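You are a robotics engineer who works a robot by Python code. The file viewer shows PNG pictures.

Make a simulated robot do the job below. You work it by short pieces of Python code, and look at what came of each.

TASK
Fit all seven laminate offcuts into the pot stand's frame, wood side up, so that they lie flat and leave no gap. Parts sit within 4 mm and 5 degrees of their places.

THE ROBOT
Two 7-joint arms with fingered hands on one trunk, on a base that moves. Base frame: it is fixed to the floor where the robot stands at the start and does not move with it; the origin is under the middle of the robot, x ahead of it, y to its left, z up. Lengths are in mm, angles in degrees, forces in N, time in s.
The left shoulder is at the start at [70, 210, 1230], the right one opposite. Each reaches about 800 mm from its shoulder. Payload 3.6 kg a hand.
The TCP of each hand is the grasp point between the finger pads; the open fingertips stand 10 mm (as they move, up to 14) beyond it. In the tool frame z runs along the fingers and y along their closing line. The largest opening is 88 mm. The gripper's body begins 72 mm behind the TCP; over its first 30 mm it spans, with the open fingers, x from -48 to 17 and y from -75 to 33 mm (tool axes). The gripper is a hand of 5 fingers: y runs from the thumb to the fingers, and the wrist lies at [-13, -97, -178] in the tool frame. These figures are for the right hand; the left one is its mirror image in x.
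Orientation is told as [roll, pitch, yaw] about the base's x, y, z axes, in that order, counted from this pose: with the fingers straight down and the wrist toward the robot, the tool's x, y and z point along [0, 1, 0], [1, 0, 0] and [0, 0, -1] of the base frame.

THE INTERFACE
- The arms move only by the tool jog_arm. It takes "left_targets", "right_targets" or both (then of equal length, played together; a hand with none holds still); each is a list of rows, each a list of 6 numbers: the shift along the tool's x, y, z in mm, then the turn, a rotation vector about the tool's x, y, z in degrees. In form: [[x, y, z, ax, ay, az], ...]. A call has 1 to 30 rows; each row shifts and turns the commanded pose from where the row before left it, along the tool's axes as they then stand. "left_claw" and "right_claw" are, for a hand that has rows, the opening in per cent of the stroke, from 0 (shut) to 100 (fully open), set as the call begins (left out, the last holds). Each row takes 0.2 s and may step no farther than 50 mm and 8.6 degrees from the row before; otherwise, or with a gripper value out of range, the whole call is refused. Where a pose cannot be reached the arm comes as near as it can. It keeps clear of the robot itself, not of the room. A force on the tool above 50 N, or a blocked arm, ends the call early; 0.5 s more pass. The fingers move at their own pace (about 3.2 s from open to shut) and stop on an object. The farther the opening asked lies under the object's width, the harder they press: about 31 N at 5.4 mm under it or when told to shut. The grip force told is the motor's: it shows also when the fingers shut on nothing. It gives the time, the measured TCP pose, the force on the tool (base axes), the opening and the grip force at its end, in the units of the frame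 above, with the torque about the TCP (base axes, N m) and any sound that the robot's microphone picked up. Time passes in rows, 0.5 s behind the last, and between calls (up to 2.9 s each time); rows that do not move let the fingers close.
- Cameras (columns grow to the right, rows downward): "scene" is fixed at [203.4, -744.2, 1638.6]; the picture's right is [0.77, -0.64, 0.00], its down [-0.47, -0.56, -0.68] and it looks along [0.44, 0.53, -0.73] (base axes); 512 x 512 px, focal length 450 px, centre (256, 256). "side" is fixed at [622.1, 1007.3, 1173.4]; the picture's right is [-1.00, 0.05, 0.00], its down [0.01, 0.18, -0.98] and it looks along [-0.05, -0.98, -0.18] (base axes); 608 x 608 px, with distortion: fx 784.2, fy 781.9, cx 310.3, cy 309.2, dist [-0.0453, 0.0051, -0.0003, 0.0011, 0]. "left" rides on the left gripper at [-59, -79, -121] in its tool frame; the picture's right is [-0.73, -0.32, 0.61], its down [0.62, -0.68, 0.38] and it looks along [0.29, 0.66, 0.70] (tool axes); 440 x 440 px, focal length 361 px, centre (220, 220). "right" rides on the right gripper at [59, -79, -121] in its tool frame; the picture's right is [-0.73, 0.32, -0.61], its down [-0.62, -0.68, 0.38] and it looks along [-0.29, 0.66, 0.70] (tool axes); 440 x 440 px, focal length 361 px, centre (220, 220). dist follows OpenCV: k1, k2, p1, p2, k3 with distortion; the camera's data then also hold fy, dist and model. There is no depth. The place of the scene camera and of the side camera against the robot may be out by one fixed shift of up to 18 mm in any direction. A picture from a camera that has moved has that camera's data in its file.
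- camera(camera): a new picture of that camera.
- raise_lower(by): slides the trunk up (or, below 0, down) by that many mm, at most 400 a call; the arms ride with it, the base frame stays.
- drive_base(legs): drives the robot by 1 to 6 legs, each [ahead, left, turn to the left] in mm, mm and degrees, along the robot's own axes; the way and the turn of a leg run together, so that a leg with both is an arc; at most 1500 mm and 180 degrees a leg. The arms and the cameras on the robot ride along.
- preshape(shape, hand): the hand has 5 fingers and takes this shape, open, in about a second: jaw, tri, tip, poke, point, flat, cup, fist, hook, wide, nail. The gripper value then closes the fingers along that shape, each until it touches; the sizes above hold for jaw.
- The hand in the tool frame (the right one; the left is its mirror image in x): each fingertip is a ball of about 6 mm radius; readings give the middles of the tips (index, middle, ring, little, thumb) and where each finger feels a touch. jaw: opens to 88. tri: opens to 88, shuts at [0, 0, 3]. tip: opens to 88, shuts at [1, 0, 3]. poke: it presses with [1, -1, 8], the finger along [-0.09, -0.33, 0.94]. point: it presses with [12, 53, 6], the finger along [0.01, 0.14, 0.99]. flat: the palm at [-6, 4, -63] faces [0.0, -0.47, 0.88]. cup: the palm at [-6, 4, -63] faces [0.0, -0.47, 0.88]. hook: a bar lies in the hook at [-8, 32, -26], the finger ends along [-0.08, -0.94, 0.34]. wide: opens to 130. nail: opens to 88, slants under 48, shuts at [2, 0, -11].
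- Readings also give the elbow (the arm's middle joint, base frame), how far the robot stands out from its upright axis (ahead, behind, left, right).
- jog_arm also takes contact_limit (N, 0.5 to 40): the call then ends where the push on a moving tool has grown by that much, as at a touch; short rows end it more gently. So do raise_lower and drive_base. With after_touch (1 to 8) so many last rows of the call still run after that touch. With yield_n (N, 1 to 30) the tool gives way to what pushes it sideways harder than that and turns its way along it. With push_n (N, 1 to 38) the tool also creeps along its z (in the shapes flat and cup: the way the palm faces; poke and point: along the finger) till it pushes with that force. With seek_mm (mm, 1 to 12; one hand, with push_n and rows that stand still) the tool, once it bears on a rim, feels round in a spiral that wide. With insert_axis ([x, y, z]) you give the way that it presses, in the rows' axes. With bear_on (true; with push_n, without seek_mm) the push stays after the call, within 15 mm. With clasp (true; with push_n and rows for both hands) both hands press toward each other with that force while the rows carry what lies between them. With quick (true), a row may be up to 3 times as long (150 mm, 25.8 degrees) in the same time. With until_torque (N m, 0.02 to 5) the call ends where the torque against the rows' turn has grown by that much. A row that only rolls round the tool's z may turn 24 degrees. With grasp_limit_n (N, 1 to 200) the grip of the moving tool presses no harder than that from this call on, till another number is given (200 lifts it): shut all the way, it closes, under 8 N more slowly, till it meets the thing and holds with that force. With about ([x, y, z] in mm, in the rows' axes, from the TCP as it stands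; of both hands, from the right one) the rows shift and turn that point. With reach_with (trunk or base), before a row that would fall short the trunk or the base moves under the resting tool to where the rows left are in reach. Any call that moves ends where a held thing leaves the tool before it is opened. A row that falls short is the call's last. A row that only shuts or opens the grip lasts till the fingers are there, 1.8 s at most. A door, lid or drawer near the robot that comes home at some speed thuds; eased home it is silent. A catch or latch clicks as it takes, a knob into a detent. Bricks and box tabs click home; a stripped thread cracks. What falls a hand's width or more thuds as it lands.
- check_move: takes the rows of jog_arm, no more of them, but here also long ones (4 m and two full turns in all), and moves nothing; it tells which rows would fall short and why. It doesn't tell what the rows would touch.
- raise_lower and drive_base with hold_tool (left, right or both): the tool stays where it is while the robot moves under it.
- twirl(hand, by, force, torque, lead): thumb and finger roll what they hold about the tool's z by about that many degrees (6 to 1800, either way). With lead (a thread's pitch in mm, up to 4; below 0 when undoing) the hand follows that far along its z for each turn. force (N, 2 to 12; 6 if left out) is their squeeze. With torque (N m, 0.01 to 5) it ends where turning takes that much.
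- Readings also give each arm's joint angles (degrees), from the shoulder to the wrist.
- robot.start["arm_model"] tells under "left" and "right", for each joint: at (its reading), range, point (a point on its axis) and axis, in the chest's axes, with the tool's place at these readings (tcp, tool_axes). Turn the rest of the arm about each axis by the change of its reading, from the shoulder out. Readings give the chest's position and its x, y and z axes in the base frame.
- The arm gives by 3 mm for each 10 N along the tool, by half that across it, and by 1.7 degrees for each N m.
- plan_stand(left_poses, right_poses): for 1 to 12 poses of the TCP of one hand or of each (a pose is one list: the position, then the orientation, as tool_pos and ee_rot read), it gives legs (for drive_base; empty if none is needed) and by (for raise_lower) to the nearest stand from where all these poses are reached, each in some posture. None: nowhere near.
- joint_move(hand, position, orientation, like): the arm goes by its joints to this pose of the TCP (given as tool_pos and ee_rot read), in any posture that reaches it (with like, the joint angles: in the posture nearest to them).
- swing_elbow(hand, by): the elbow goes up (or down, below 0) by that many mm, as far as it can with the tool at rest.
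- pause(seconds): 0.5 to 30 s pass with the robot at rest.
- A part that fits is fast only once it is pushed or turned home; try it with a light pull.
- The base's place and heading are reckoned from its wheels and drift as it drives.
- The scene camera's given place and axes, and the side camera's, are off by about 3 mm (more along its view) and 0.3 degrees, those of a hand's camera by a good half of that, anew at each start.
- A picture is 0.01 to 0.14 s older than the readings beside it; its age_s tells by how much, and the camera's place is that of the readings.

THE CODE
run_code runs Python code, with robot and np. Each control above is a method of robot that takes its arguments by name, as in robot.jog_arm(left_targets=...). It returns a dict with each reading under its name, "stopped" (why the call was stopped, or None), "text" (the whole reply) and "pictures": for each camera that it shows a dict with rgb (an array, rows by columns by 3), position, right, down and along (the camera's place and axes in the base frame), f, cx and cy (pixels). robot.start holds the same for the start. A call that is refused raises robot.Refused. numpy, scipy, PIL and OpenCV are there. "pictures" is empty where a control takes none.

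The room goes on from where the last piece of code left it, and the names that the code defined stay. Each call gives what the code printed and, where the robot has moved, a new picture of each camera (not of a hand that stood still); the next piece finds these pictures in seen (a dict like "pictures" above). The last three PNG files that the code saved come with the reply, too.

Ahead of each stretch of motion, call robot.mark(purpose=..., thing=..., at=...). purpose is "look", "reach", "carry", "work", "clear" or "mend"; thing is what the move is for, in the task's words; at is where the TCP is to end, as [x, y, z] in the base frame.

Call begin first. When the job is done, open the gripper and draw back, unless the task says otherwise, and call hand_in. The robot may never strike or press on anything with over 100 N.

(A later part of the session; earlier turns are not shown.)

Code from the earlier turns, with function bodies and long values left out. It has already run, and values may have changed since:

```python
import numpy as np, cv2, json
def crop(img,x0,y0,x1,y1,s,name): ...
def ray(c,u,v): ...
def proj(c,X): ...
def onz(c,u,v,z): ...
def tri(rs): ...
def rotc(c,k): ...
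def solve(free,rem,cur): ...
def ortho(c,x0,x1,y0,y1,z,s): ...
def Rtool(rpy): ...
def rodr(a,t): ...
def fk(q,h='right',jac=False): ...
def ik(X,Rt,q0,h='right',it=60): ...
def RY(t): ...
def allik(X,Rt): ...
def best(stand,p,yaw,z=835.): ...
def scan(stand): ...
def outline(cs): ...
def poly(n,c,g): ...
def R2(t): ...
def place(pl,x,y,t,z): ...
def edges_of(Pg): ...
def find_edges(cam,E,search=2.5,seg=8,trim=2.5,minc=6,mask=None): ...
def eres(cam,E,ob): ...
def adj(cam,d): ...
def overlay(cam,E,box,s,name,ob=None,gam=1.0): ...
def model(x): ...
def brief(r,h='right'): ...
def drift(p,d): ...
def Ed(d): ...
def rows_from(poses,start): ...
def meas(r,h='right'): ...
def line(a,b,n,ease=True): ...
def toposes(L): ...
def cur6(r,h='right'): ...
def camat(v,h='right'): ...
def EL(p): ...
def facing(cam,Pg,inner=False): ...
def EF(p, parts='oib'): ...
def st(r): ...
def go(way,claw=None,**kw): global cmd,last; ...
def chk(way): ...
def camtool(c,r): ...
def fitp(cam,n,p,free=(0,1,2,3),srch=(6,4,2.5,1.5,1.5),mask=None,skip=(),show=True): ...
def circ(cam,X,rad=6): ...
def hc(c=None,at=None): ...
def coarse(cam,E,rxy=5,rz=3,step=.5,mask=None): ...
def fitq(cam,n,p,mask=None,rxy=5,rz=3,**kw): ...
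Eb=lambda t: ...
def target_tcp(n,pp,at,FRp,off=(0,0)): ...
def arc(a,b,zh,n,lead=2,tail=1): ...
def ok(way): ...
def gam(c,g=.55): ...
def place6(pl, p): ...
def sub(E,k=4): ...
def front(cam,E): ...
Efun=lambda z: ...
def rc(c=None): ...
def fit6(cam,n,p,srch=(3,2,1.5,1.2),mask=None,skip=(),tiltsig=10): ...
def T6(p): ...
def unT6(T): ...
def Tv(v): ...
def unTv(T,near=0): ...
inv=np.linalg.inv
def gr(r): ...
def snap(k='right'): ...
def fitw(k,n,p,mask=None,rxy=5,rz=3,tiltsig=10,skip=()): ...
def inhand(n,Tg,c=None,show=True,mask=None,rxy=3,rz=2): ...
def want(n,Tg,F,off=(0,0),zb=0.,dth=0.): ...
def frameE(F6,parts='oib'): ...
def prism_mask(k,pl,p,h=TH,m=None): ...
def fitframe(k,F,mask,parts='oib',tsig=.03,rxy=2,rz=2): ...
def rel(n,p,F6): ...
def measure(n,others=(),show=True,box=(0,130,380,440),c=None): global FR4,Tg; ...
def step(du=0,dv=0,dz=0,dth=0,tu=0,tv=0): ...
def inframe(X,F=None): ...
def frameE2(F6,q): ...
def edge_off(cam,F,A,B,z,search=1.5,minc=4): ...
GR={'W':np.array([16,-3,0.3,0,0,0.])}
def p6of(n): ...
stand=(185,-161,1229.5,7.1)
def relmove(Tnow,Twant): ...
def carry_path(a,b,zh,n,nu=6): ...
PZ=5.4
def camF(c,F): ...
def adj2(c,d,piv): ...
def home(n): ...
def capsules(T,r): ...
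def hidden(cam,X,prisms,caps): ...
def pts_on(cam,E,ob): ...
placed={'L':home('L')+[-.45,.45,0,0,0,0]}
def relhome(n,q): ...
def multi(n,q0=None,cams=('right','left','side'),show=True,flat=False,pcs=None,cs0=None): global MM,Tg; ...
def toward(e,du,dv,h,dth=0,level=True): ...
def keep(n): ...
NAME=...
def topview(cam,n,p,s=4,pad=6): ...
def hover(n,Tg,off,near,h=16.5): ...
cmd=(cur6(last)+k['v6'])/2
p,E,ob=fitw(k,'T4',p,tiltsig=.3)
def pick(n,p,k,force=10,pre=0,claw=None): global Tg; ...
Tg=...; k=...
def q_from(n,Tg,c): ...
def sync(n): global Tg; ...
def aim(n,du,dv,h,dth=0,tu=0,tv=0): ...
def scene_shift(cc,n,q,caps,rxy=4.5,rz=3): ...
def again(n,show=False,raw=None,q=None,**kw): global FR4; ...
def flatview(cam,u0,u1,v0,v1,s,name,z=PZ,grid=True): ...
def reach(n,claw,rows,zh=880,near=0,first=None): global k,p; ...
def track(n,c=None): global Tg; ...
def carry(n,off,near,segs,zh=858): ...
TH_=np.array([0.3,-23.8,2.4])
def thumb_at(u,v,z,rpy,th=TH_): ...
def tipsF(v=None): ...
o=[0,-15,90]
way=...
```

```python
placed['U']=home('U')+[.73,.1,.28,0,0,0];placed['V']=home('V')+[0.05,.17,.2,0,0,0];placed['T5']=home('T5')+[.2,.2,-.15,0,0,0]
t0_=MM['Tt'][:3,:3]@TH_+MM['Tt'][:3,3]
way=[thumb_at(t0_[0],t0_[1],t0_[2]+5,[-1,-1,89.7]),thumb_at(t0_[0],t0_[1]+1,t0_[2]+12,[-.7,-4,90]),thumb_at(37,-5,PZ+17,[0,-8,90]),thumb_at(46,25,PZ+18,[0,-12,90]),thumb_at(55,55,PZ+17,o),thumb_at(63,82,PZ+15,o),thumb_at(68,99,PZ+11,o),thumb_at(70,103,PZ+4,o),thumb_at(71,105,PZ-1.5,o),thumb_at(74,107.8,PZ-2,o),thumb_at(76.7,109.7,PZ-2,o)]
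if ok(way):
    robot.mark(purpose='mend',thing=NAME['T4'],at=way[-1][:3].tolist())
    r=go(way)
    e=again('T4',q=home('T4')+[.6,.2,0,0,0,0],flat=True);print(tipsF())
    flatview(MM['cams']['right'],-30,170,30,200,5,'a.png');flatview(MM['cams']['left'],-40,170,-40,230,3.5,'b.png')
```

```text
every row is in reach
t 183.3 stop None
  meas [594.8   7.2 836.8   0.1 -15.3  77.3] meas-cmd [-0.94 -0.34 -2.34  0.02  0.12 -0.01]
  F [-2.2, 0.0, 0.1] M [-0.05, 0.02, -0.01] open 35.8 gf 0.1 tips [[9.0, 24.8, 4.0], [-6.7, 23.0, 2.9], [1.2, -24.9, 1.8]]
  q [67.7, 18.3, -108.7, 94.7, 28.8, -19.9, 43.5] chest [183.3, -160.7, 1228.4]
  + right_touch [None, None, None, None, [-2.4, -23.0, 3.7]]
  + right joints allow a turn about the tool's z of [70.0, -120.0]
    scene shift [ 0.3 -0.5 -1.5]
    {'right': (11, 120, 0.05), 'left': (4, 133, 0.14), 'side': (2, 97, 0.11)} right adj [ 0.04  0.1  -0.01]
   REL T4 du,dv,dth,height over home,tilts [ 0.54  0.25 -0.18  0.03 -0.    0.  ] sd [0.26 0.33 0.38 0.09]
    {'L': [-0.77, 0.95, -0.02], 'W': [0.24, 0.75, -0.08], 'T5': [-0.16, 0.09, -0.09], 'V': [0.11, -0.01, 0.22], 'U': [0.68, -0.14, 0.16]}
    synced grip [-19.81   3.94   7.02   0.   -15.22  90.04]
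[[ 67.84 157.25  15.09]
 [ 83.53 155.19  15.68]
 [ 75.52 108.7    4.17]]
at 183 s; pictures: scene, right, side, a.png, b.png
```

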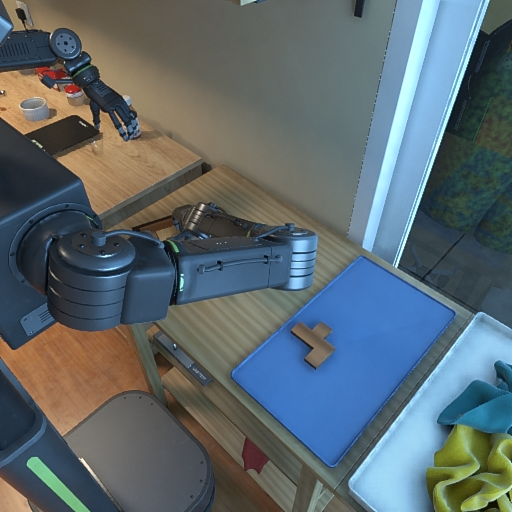

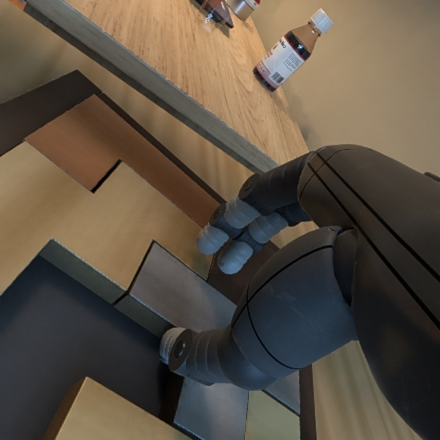

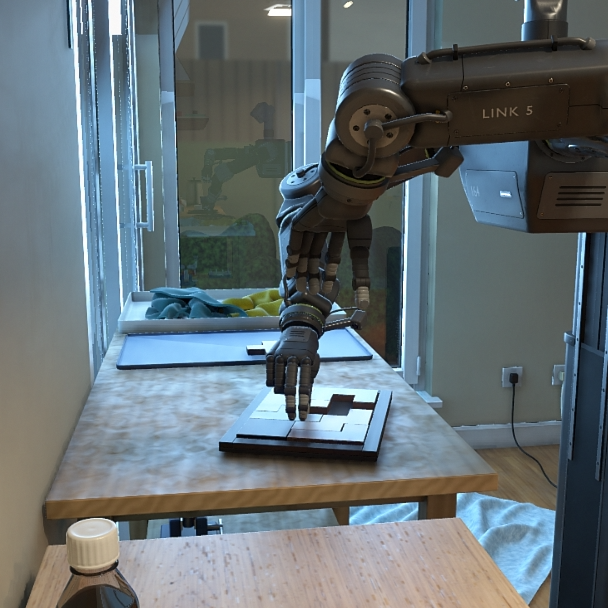

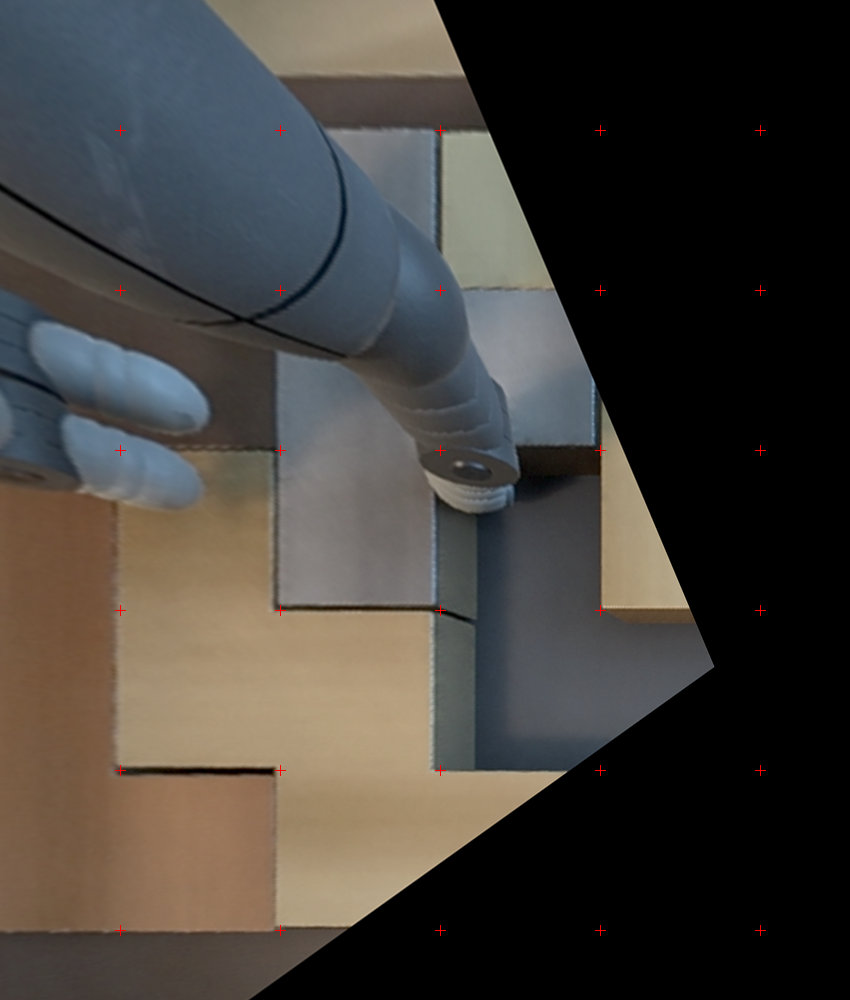

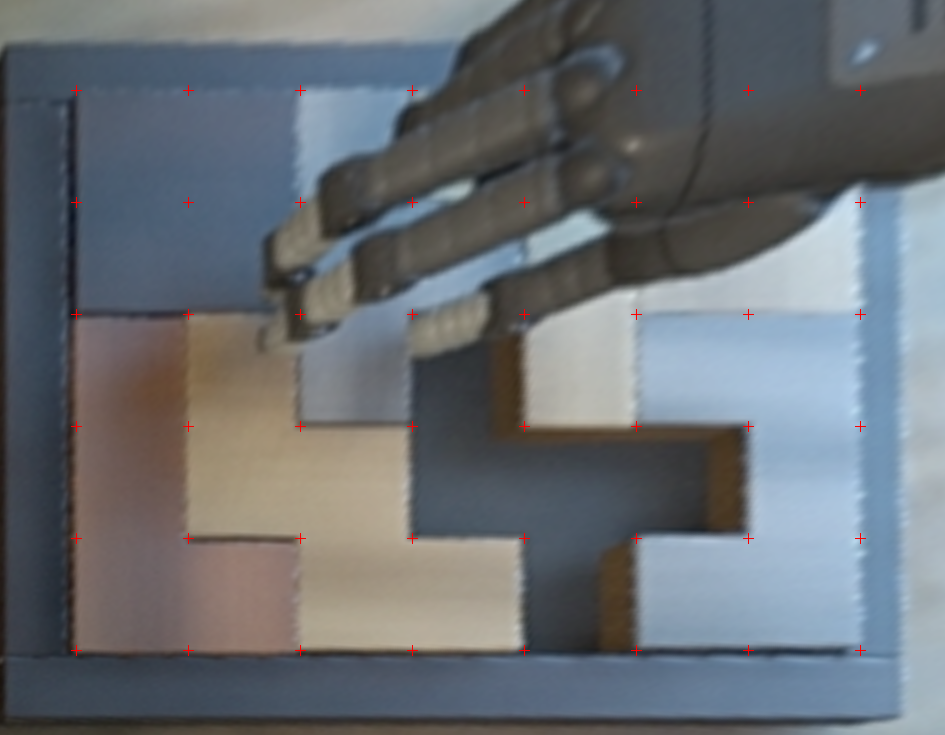

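```python
placed['T4']=home('T4')+[.6,.3,-.1,0,0,0]
way=[thumb_at(70,105,PZ-1,o),thumb_at(55,101,PZ-1,o),thumb_at(40,96,PZ-1,o),thumb_at(34,84,PZ-1,o),thumb_at(34,71,PZ-1.5,o),thumb_at(38,65,PZ-2,o),thumb_at(42,64.3,PZ-2,o),thumb_at(44.2,64.3,PZ-2,o)]
if ok(way):
    robot.mark(purpose='work',thing=NAME['T5'],at=way[-1][:3].tolist())
    r=go(way)
    e=again('T5',q=home('T5')+[.5,.1,0,0,0,0],flat=True);print(tipsF())
    flatview(MM['cams']['right'],-30,170,-20,170,5,'a.png');flatview(MM['cams']['left'],-40,170,-40,230,3.5,'b.png')
```

```text
every row is in reach
t 185.3 stop None
  meas [554.  -29.  836.3   0.1 -15.2  77.2] meas-cmd [-0.35  0.95 -2.17  0.02 -0.01 -0.25]
  F [-1.5, 0.5, 0.5] M [0.0, 0.01, -0.02] open 35.0 gf 0.1 tips [[9.0, 24.8, 4.0], [-6.7, 23.0, 2.9], [1.3, -23.6, 1.9]]
  q [61.7, 26.7, -105.3, 106.8, 21.0, -26.2, 43.8] chest [183.4, -160.6, 1228.4]
  + right_touch [None, None, None, None, [-5.3, -24.9, 1.8]]
  + right joints allow a turn about the tool's z of [80.0, -300.0]
    scene shift [-0.5  0.3  0. ]
    {'right': (3, 139, 0.09), 'left': (7, 133, 0.11), 'side': (4, 97, 0.12)} right adj [0.13 0.15 0.01]
   REL T5 du,dv,dth,height over home,tilts [ 0.8   0.54 -0.24 -0.01 -0.   -0.  ] sd [0.21 1.81 0.45 0.1 ]
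    {'L': [-0.94, 1.03, -0.04], 'W': [-0.08, 0.58, -0.21], 'T4': [0.39, -0.09, -0.16], 'V': [0.0, 0.09, 0.19], 'U': [0.69, 0.29, 0.33]}
    synced grip [-84.48  22.84   6.59  -0.11 -15.31  90.1 ]
[[ 35.49 112.66  14.64]
 [ 51.18 110.59  15.26]
 [ 43.07  65.4    3.91]]
at 185 s; pictures: scene, right, side, a.png, b.png
```

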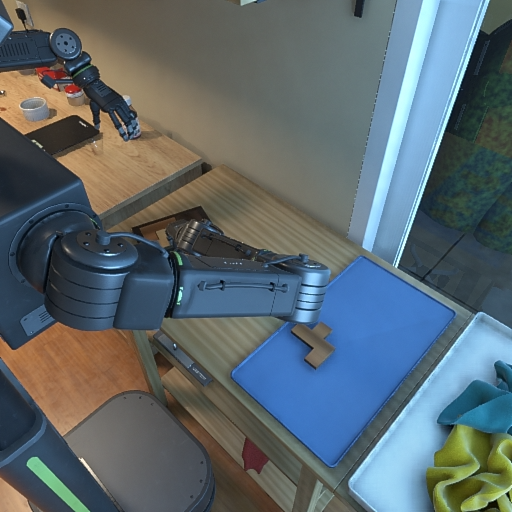

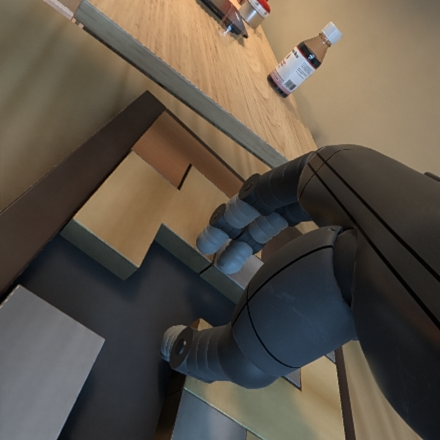

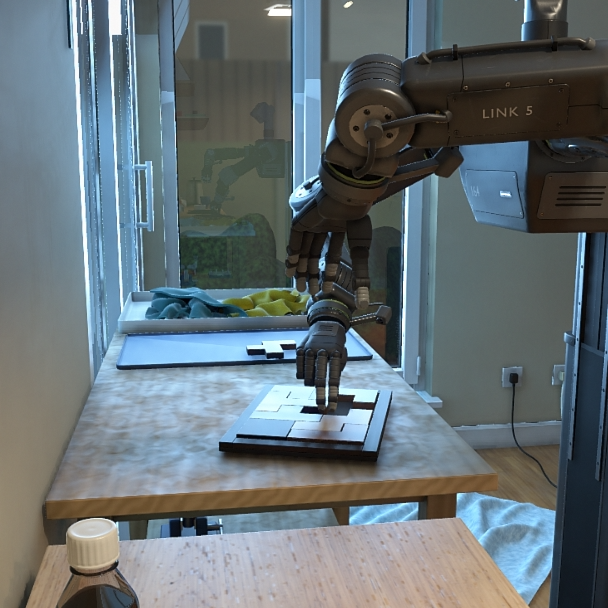

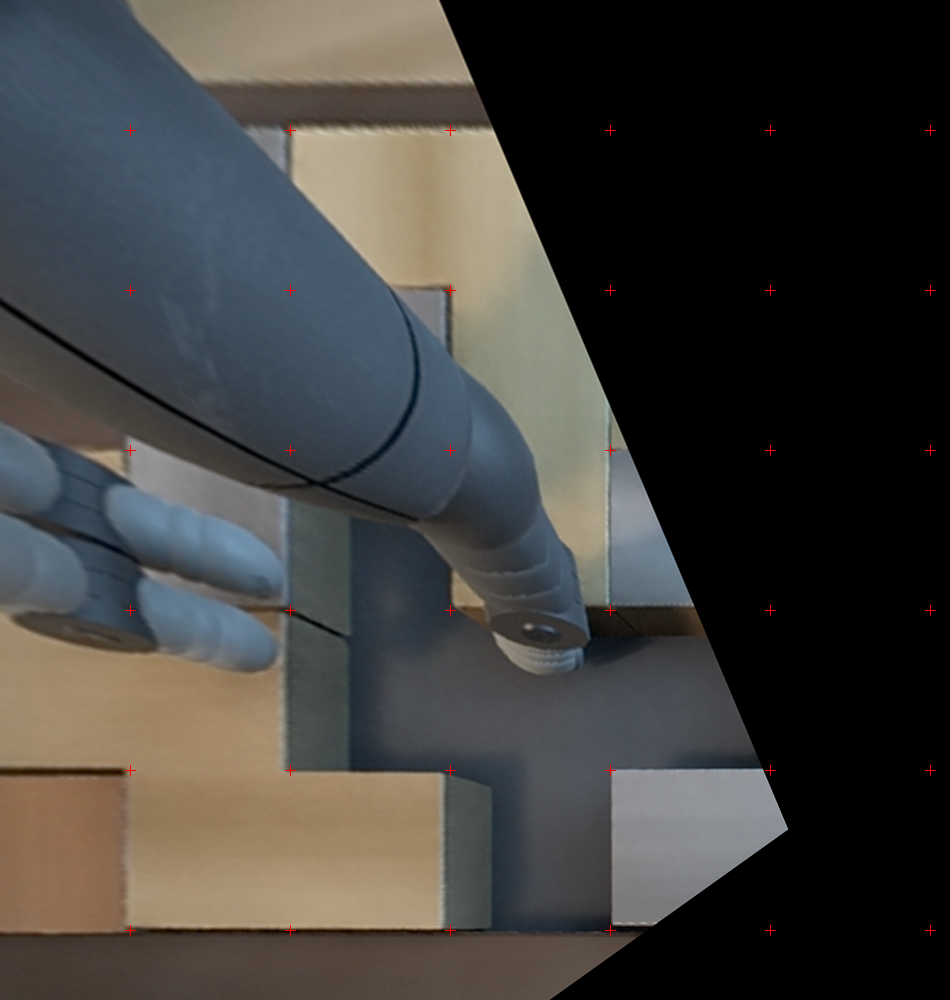

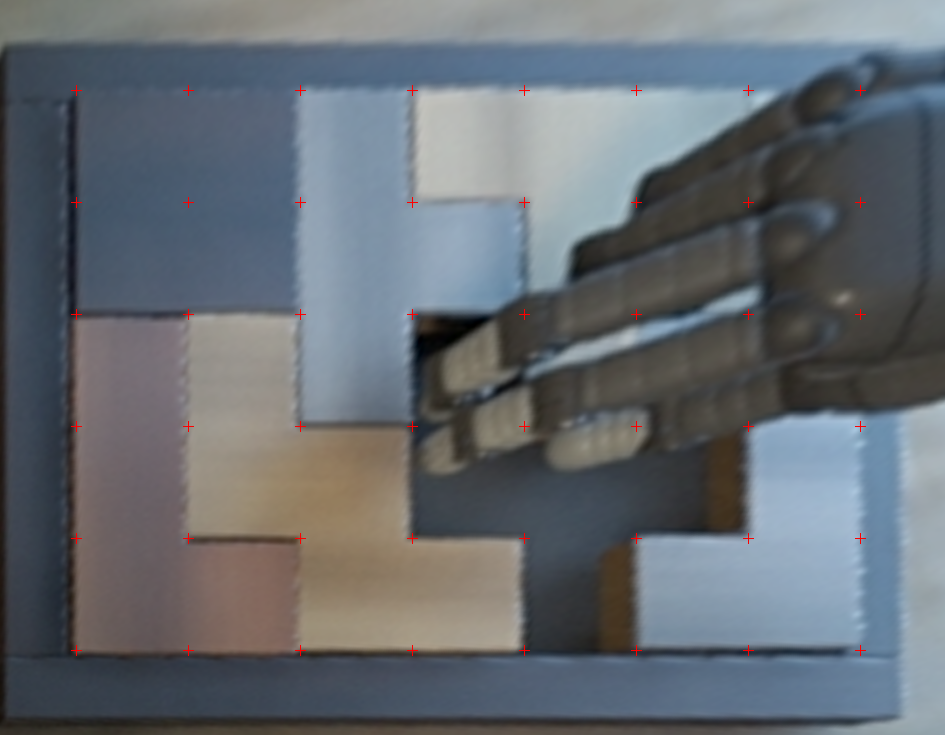

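```python
placed['T5']=home('T5')+[.7,0,-.1,0,0,0]
way=[thumb_at(40,65,PZ+2,o),thumb_at(38,64,PZ+14,[0,-12,90])]
robot.mark(purpose='clear',thing=NAME['T5'],at=way[-1][:3].tolist())
r=go(way)
GR['F']=np.array([16.8,-3.3,.25,0,0,0.])
reach('F',82,17,near=0,first=[step(0,-2,6)])
cl=snap('left');cc=dict(MM['cams']['left']);cc['rgb']=gam(cl,.8)['rgb'];flatview(cc,-40,170,-40,230,3.5,'b.png')
```

```text
t 186.5 stop None
  meas [547.3 -30.3 852.2   0.4 -11.7  77.7] meas-cmd [-0.93 -0.82 -1.01  0.21  0.19  0.1 ]
  F [-1.0, 0.3, 0.7] M [0.0, 0.02, -0.04] open 34.7 gf 0.1 tips [[9.0, 24.8, 4.0], [-6.7, 23.0, 2.9], [0.1, -23.9, 3.1]]
  q [67.4, 25.3, -108.5, 109.7, 25.8, -30.0, 45.3] chest [183.7, -160.8, 1229.1]
  + right joints allow a turn about the tool's z of [50.0, -270.0]
[ 648.5  -422.7   847.45    0.      0.      6.3 ]
every row is in reach
t 190.5 stop None
  meas [ 648.1 -424.2  847.5    0.1    0.2    6.4] meas-cmd [-0.4  -1.5   0.05  0.1   0.2   0.1 ]
  F [0.1, 0.2, 1.2] M [-0.02, 0.0, 0.01] open 73.1 gf 0.1 tips [[7.8, 41.4, 3.6], [-7.9, 41.1, 3.9], [0.2, -43.0, 3.2]]
  q [56.6, 76.8, -95.1, 119.3, 21.2, -44.5, 76.2] chest [185.7, -162.7, 1229.9]
  + right joints allow a turn about the tool's z of [40.0, -20.0]
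[ 632.24 -421.18    6.31  827.      0.33    0.42] [ 631.44 -421.26    6.3   827.2     0.      0.  ] [ 0.3   0.71 -0.74  0.2   0.21  0.02] 
grip [16.24 -2.5  19.83 -0.18 -0.17  0.01] 68
at 190 s; pictures: scene, right, side, a.png, b.png
```

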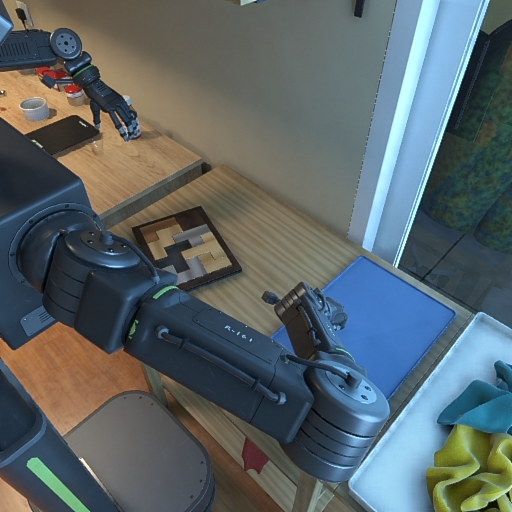

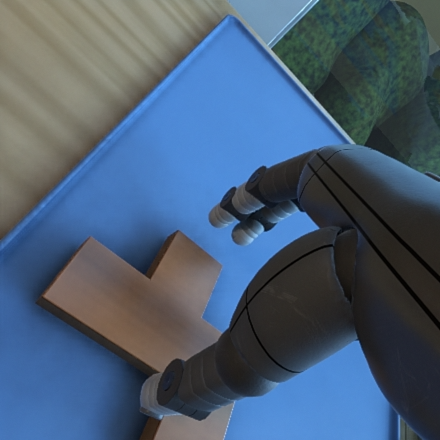

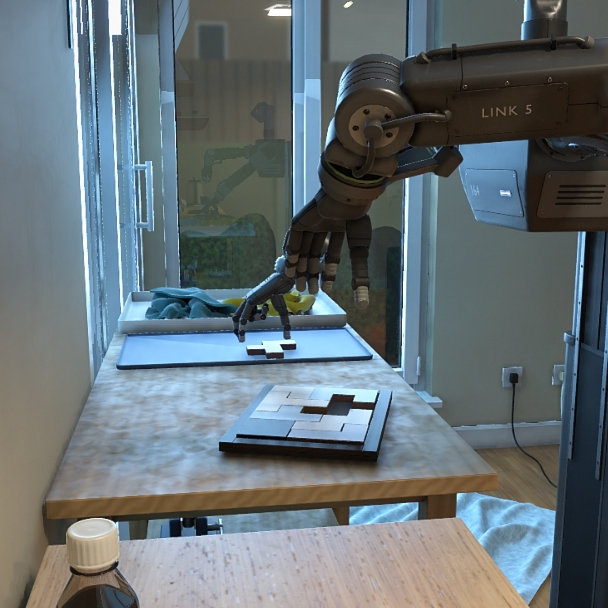

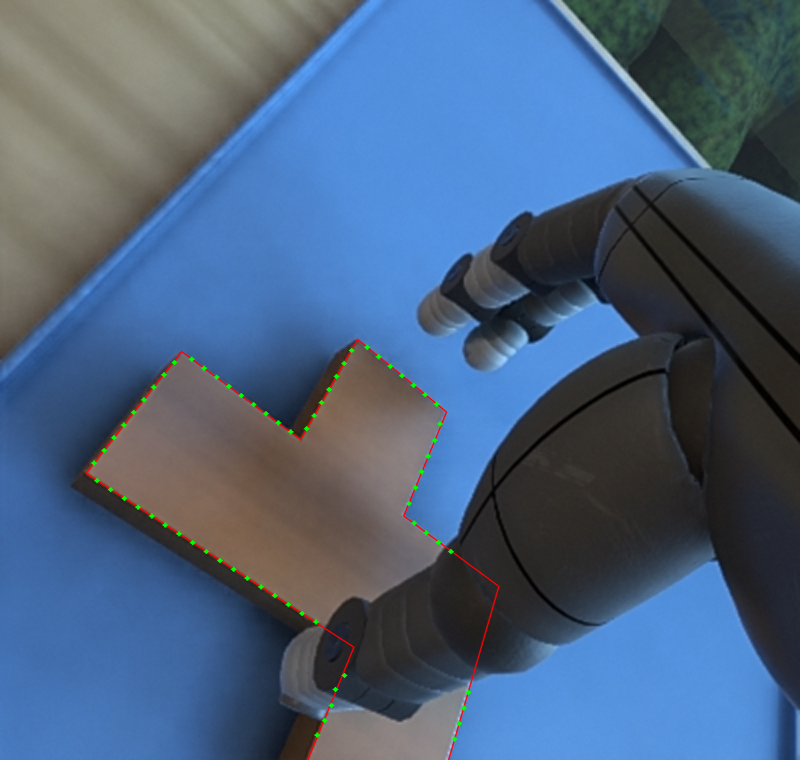

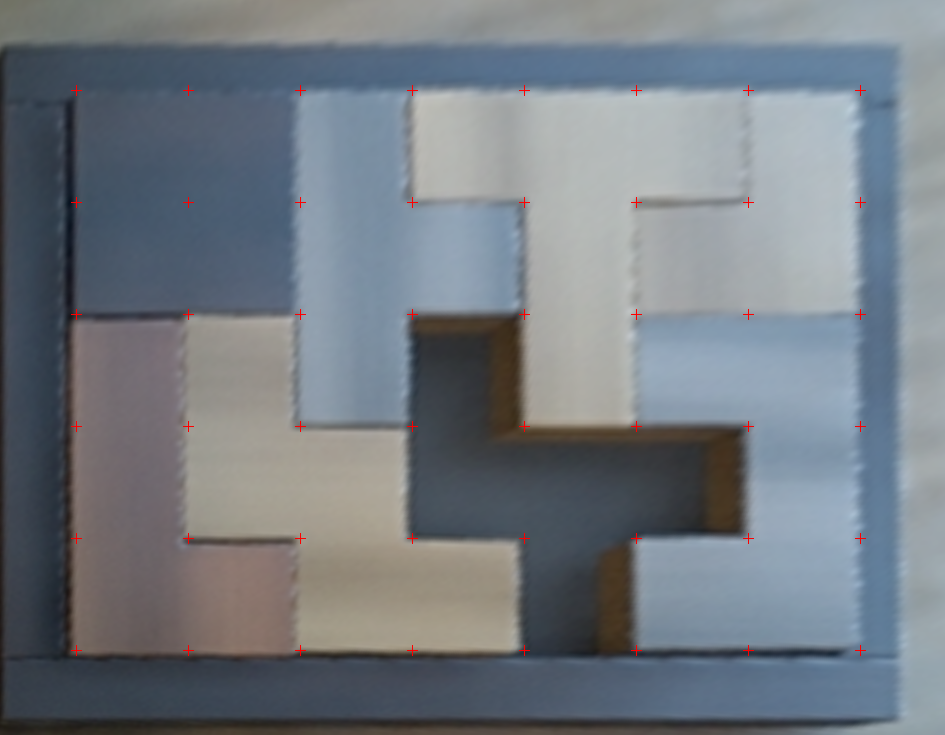

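```python
hov=hover('F',inv(Tv(GR['F'])),(.6,.2),160);print(hov,best(stand,hov[:2],hov[5]))
if ok(line(cmd,hov+[0,0,12,0,0,0],27,False)+[hov,hov-[0,0,10,0,0,0]]) and pick('F',p,k,11):
    if unTv(inv(Tg))[2]<.75 and carry('F',(.6,.2),160,(27,26,28)): e=again('F',show=True)
```

```text
[521.54 -42.02 847.35   0.     0.   167.5 ] (np.float64(21.650916497762346), array([  82.24,   -1.35, -122.8 ,   75.29,  134.11,  -59.14, -105.74]), array([ 368.49, -176.94,  -56.42]))
every row is in reach
t 192.0 stop None
  meas [ 648.2 -425.   827.    -0.3   -0.1    6.4] meas-cmd [-0.88 -1.62 -1.   -0.1   0.11  0.11]
  F [0.5, -0.4, 0.1] M [0.0, -0.01, 0.01] open 73.1 gf 0.1 tips [[7.8, 41.4, 3.6], [-7.9, 41.1, 3.9], [0.2, -43.0, 3.2]]
  q [53.9, 74.9, -95.3, 116.6, 17.1, -43.3, 79.0] chest [185.8, -162.7, 1229.9]
  + right joints allow a turn about the tool's z of [40.0, -30.0]
   grip [16.19 -3.64  0.36 -0.56 -0.38  0.04] 70 0.11
t 193.7 stop None
  meas [ 648.1 -425.   826.9   -0.3   -0.1    6.4] meas-cmd [-0.98 -1.62 -1.1  -0.1   0.11  0.11]
  F [0.1, 0.4, 0.0] M [0.01, 0.01, -0.01] open 58.7 gf 11.0 tips [[6.9, 36.1, 2.9], [-8.5, 36.1, 3.1], [0.0, -34.6, 3.3]]
  q [53.9, 74.9, -95.3, 116.6, 17.1, -43.3, 79.0] chest [185.8, -162.7, 1229.9]
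  + right_mean force [0.18, -0.08, 0.0]
  + right_touch [[7.5, 32.0, 2.5], [-7.8, 31.8, 2.9], None, None, [0.6, -31.4, 2.9]]
  + right joints allow a turn about the tool's z of [40.0, -30.0]
   grip [16.21 -3.59 -0.1  -0.55 -0.18 -0.05] 67 0.1
every row is in reach
t 199.9 stop None
  meas [ 612.  -313.   855.3   -0.4    0.    53.2] meas-cmd [ 0.09 -1.35 -2.7  -0.1   0.2  -0.29]
  F [0.2, 0.7, -0.2] M [0.01, -0.01, -0.03] open 57.3 gf 11.1 tips [[6.9, 36.1, 2.9], [-8.5, 36.1, 3.1], [-0.6, -34.8, 1.7]]
  q [71.4, 69.0, -109.0, 121.3, 44.8, -28.6, 26.9] chest [183.1, -163.4, 1228.2]
  + right_touch [[7.1, 32.2, 3.6], [-7.5, 31.8, 2.6], None, None, [0.5, -31.4, 2.0]]
  + right joints allow a turn about the tool's z of [60.0, -10.0]
   tracked grip [16.6  -4.01 -0.45 -1.1   0.15  0.12] 51 moved px [0.61 1.44] res 0.07
every row is in reach
t 205.5 stop None
  meas [ 564.9 -170.6  855.9   -0.4    0.1  113.1] meas-cmd [ 0.12 -0.66 -2.1   0.03  0.29 -0.24]
  F [-0.1, 0.7, -0.5] M [0.01, 0.03, -0.01] open 56.4 gf 10.7 tips [[7.9, 35.8, 2.2], [-8.5, 36.1, 3.1], [-0.6, -34.8, 1.7]]
  q [80.9, 39.2, -115.6, 107.9, 104.7, -34.5, -54.1] chest [185.6, -161.0, 1227.1]
  + right_touch [[8.1, 32.6, 3.5], [-8.3, 32.1, 3.2], None, None, [0.5, -29.9, 2.3]]
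  + right joints allow a turn about the tool's z of [10.0, -160.0]
   tracked grip [16.44 -3.81 -0.45 -0.9   0.34 -0.38] 51 moved px [0.68 1.22] res 0.1
every row is in reach
t 211.5 stop None
  meas [520.6 -42.3 844.3  -0.8   0.1 166.7] meas-cmd [-1.4  -0.7  -2.35  0.1  -0.24 -0.42]
  F [1.0, 0.3, -1.0] M [0.01, 0.05, -0.01] open 56.6 gf 11.6 tips [[8.6, 34.8, 3.0], [-8.5, 36.1, 3.1], [-0.6, -34.8, 1.7]]
  q [73.7, 4.2, -107.4, 78.0, 116.5, -67.2, -96.5] chest [185.1, -160.5, 1228.8]
  + right_touch [[8.1, 32.0, 2.8], [-7.6, 31.8, 2.3], None, None, [-0.3, -31.5, 1.2]]
  + right joints allow a turn about the tool's z of [50.0, -60.0]
   tracked grip [17.27 -4.75 -1.4  -0.74 -0.56 -0.29] 51 moved px [0.64 2.84] res 0.15
    scene shift [1.5 0.7 0. ]
    {'right': (48, 133, 0.06), 'left': (16, 121, 0.06), 'side': (15, 100, 0.16)} right adj [0.81 0.56 0.46]
   REL F du,dv,dth,height over home,tilts [ 0.45 -0.08 -0.2  13.69  0.15  0.57] sd [0.13 0.14 0.11 0.17]
    {'L': [-0.73, 1.14, -0.1], 'W': [0.01, 0.48, -0.15], 'T4': [0.82, 0.24, -0.12], 'T5': [1.01, 0.14, -0.13], 'V': [0.24, 0.1, 0.14], 'U': [1.22, 0.49, 0.23]}
    synced grip [16.57 -4.46 -0.59 -0.45  0.66 -0.36]
at 211 s; pictures: scene, right, side, a.png, b.png, c.png
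```

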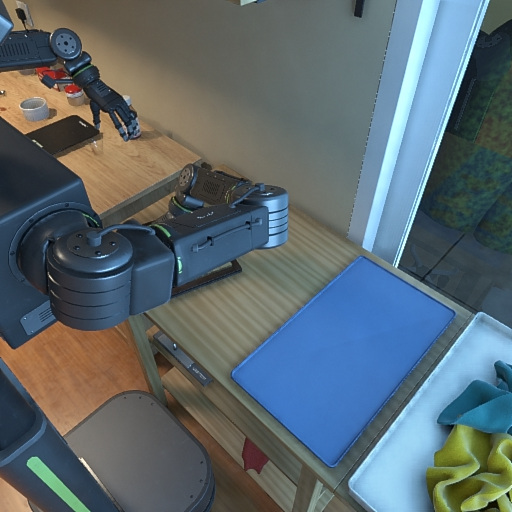

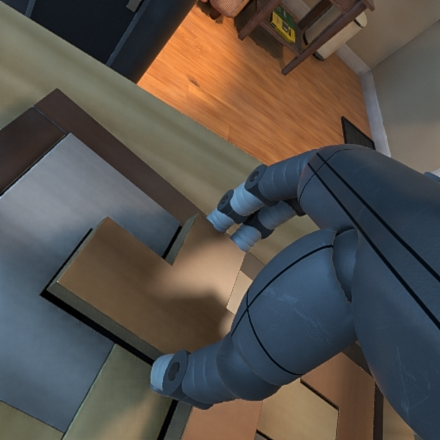

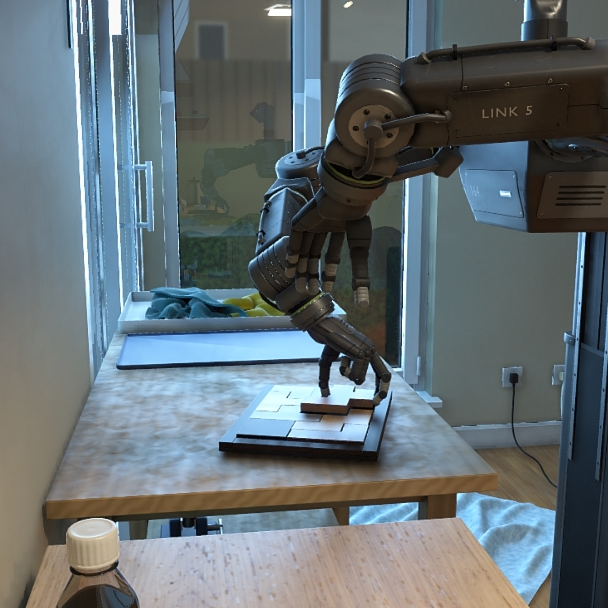

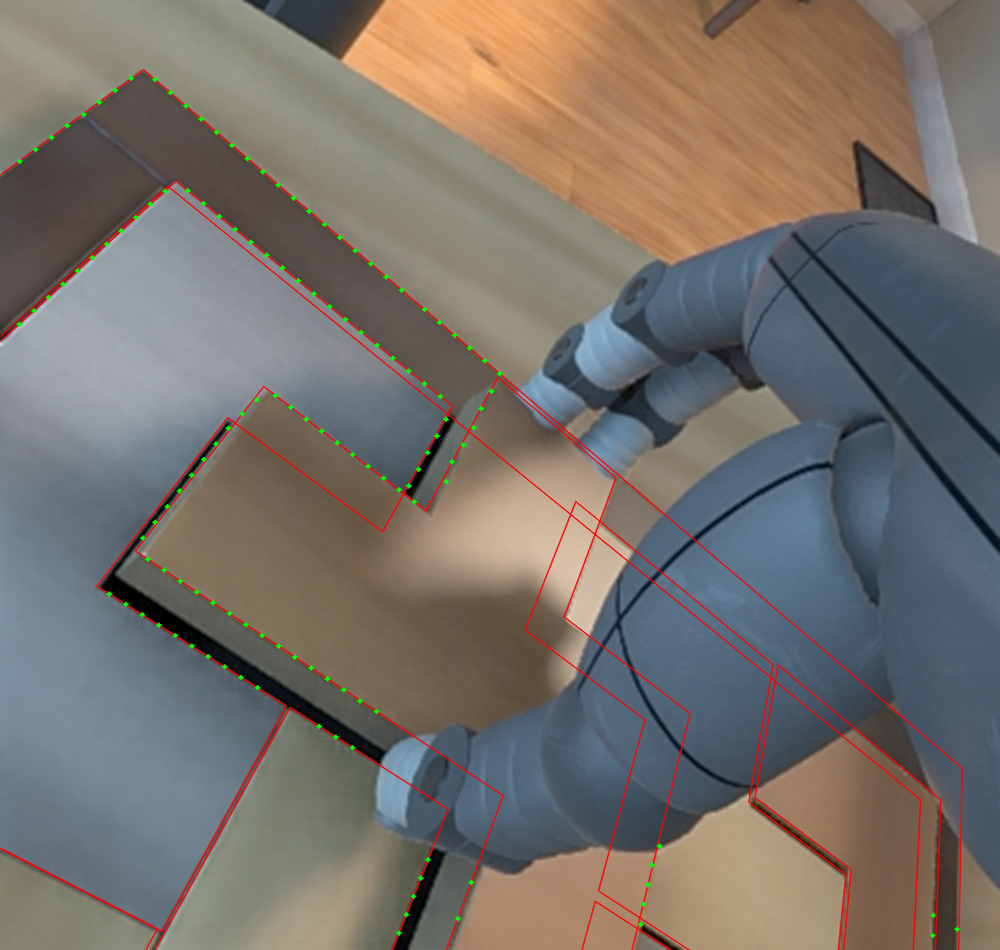

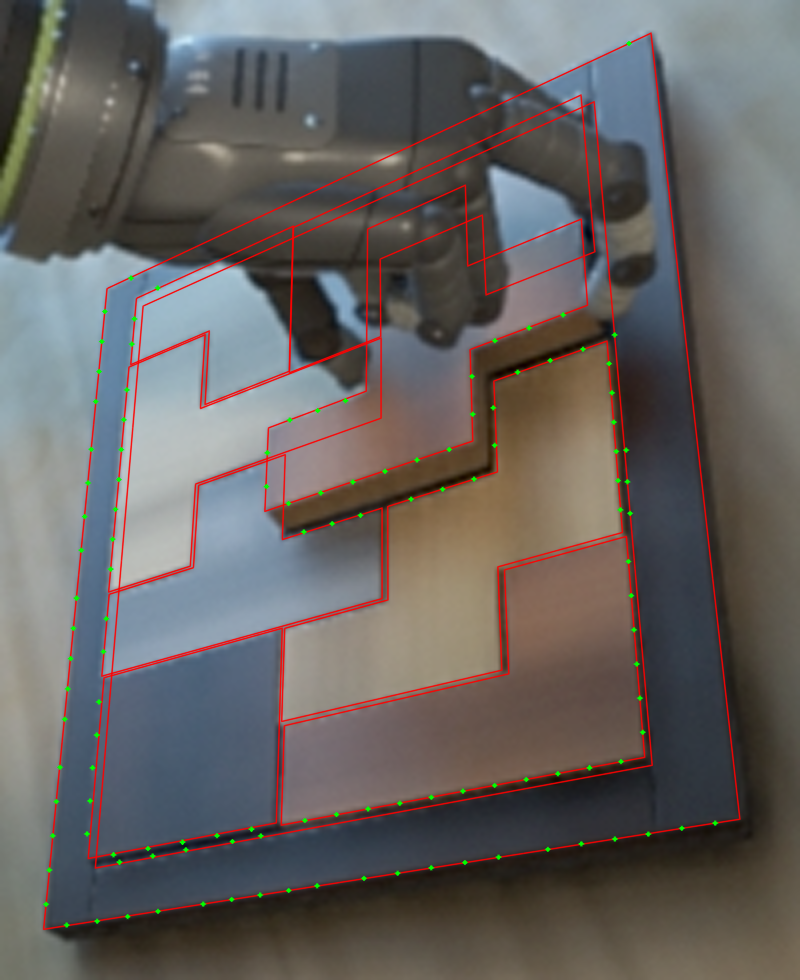

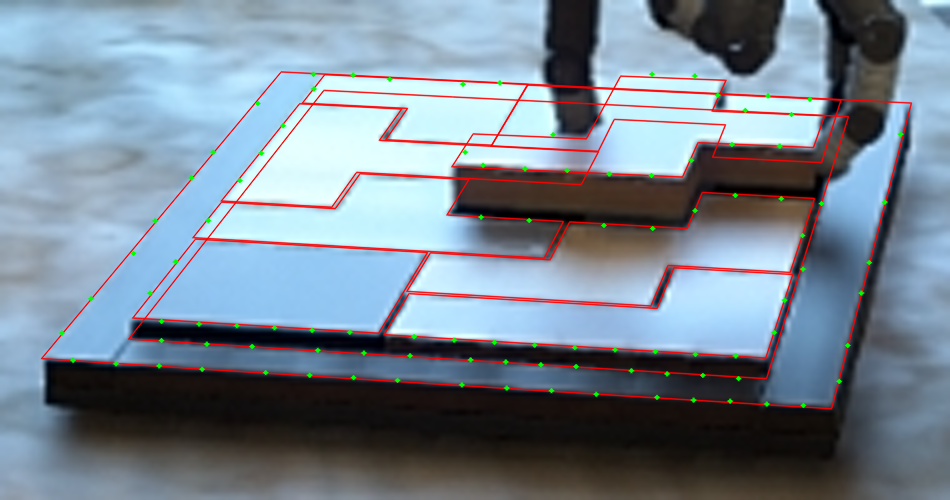

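```python
r=go([aim('F',.9,.3,12.8,-.05,.05,.2),aim('F',1.0,.35,11.9)])
e=again('F');print(tipsF())
flatview(MM['cams']['right'],-30,110,-20,140,6,'a.png')
```

```text
t 212.2 stop None
  meas [523.7 -41.7 842.8  -0.6   1.  167.1] meas-cmd [ 1.07 -0.36 -1.91  0.16  0.09 -0.22]
  F [-0.7, 0.8, -0.8] M [0.02, -0.03, 0.04] open 56.6 gf 10.9 tips [[8.6, 34.8, 3.0], [-8.5, 36.1, 3.1], [-0.6, -34.8, 1.7]]
  q [73.8, 3.9, -107.7, 78.0, 115.9, -67.2, -96.4] chest [185.1, -160.5, 1228.8]
  + right_touch [[8.6, 31.2, 3.2], [-8.6, 31.8, 2.9], None, None, [0.2, -30.7, 2.1]]
  + right joints allow a turn about the tool's z of [50.0, -60.0]
    scene shift [ 1.1 -0.9  1.5]
    {'right': (47, 112, 0.05), 'left': (16, 118, 0.07), 'side': (14, 100, 0.14)} right adj [ 0.08  0.44 -0.33]
   REL F du,dv,dth,height over home,tilts [ 1.44 -0.18  0.47 12.57 -0.66 -1.22] sd [0.18 0.18 0.14 0.18]
    {'L': [-0.86, 1.12, -0.1], 'W': [-0.11, 0.71, -0.18], 'T4': [0.79, 0.42, -0.18], 'T5': [0.97, -0.11, -0.03], 'V': [0.21, 0.07, 0.13], 'U': [1.22, 0.47, 0.22]}
    synced grip [16.91 -4.96 -0.92 -1.05 -0.33 -0.6 ]
[[-18.21  60.13  13.11]
 [-19.47  77.23  13.11]
 [ 51.38  69.16  15.55]]
at 212 s; pictures: scene, side, a.png
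```

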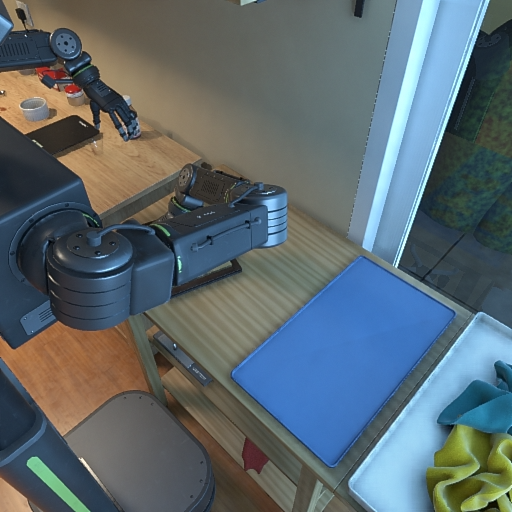

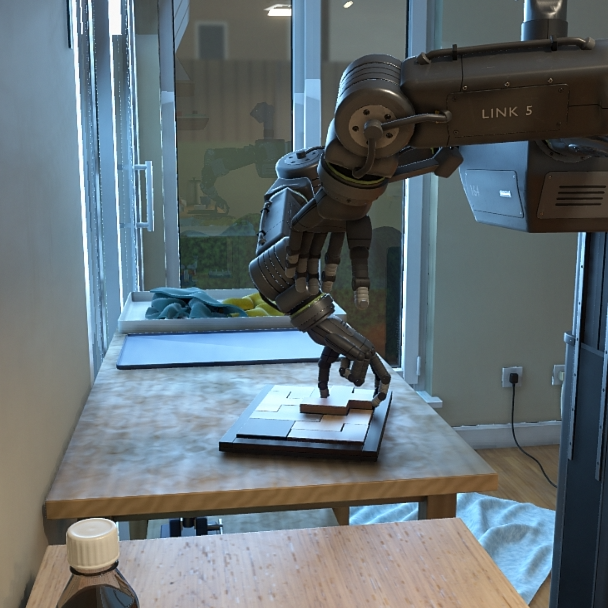

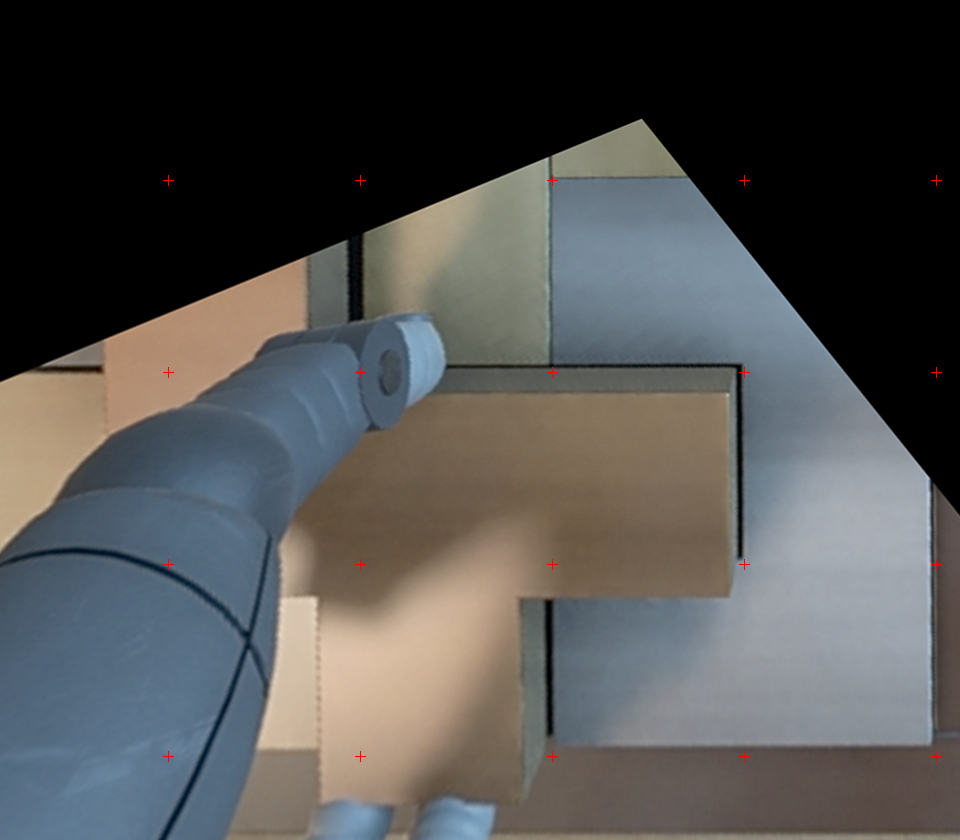

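```python
print(cmd)
e=again('F'); print(e)
flatview(MM['cams']['left'],-40,170,-40,230,3.5,'b.png')
```

```text
[522.63 -41.34 844.71  -0.76   0.91 167.32]
    scene shift [ 1.1 -0.9  1.5]
    {'right': (46, 111, 0.06), 'left': (16, 116, 0.08), 'side': (14, 100, 0.14)} right adj [ 0.02  0.4  -0.38]
   REL F du,dv,dth,height over home,tilts [ 1.39 -0.24  0.52 12.57 -0.73 -1.33] sd [0.18 0.18 0.14 0.18]
    {'L': [-0.96, 1.1, -0.1], 'W': [-0.2, 0.69, -0.19], 'T4': [0.78, 0.4, -0.18], 'T5': [0.95, -0.16, -0.01], 'V': [0.19, 0.05, 0.13], 'U': [1.21, 0.45, 0.21]}
    synced grip [16.94 -4.99 -0.95 -1.15 -0.44 -0.66]
[ 1.39 -0.24  0.52 12.57 -0.73 -1.33]
at 212 s; pictures: b.png
```

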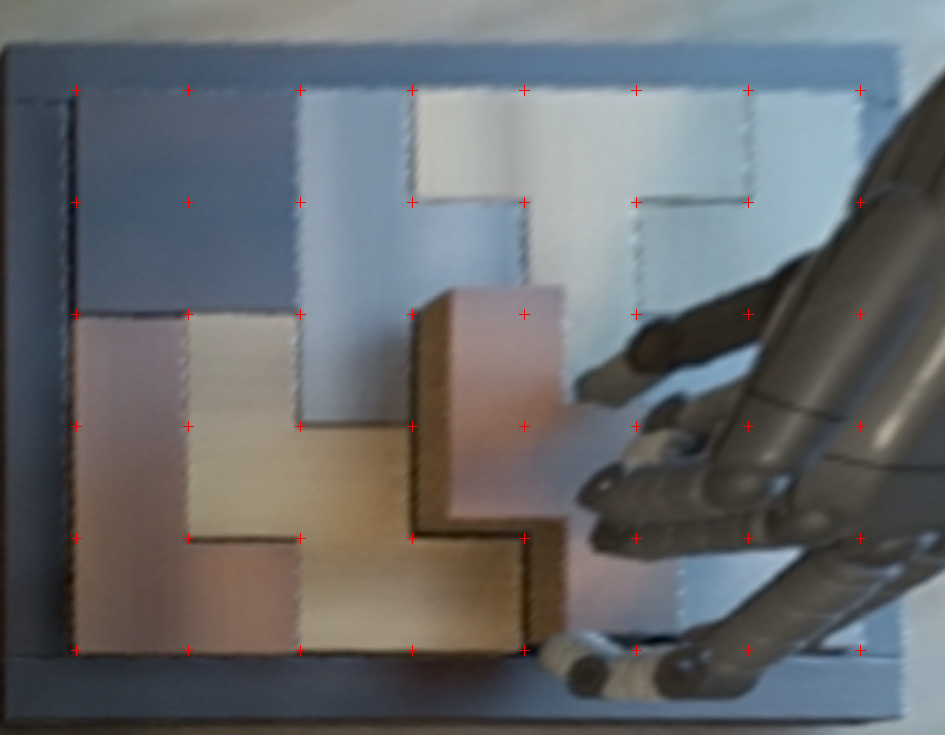

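```python
w=[aim('F',1.1,.2,11.4,.2,-.35,-.6), aim('F',1.05,.2,9.6,.2,-.35,-.6)]
print(np.round(w,2))
robot.mark(purpose='carry',thing=NAME['F'],at=[float(x) for x in w[-1][:3]])
r=go(w,contact_limit=4)
print(r['stopped'])
e=again('F'); print(e)
print(tipsF())
flatview(MM['cams']['left'],-40,170,-40,230,3.5,'b.png')
crop(snap('side')['rgb'],205,370,405,475,5,'c.png')
```

```text
[[522.45 -40.74 843.75  -1.14   0.18 167.  ]
 [522.4  -40.72 841.95  -1.14   0.18 167.  ]]
t 213.3 stop None
  meas [523.9 -41.  838.9  -0.9   0.2 167. ] meas-cmd [ 1.5  -0.28 -3.05  0.24  0.02 -0.  ]
  F [0.0, 0.2, -0.6] M [0.01, -0.02, 0.05] open 56.5 gf 10.9 tips [[8.6, 34.8, 3.0], [-7.8, 35.2, 3.4], [1.2, -34.6, 1.7]]
  q [73.1, 3.9, -107.4, 77.1, 116.3, -67.4, -97.4] chest [185.1, -160.5, 1228.8]
  + right_touch [[8.0, 32.2, 2.9], [-7.6, 32.1, 3.3], None, None, [0.8, -32.1, 1.9]]
  + right joints allow a turn about the tool's z of [50.0, -60.0]
None
    scene shift [ 1.1   1.1  -0.75]
    {'right': (52, 137, 0.06), 'left': (16, 118, 0.06), 'side': (15, 98, 0.15)} right adj [-0.07  0.03 -0.47]
   REL F du,dv,dth,height over home,tilts [ 1.41 -0.28 -0.87  9.63  0.57 -0.31] sd [0.12 0.12 0.11 0.14]
    {'L': [-0.75, 1.15, -0.07], 'W': [0.03, 1.0, -0.19], 'T4': [0.81, 0.52, -0.22], 'T5': [1.11, -0.24, 0.02], 'V': [0.26, 0.24, 0.19], 'U': [1.17, 0.41, 0.18]}
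    synced grip [16.86 -4.86 -0.76 -0.24 -0.11  0.64]
[ 1.41 -0.28 -0.87  9.63  0.57 -0.31]
[[-18.29  60.44  10.92]
 [-18.62  76.84  10.75]
 [ 51.14  67.53  12.57]]
at 213 s; pictures: scene, right, side, b.png, c.png
```

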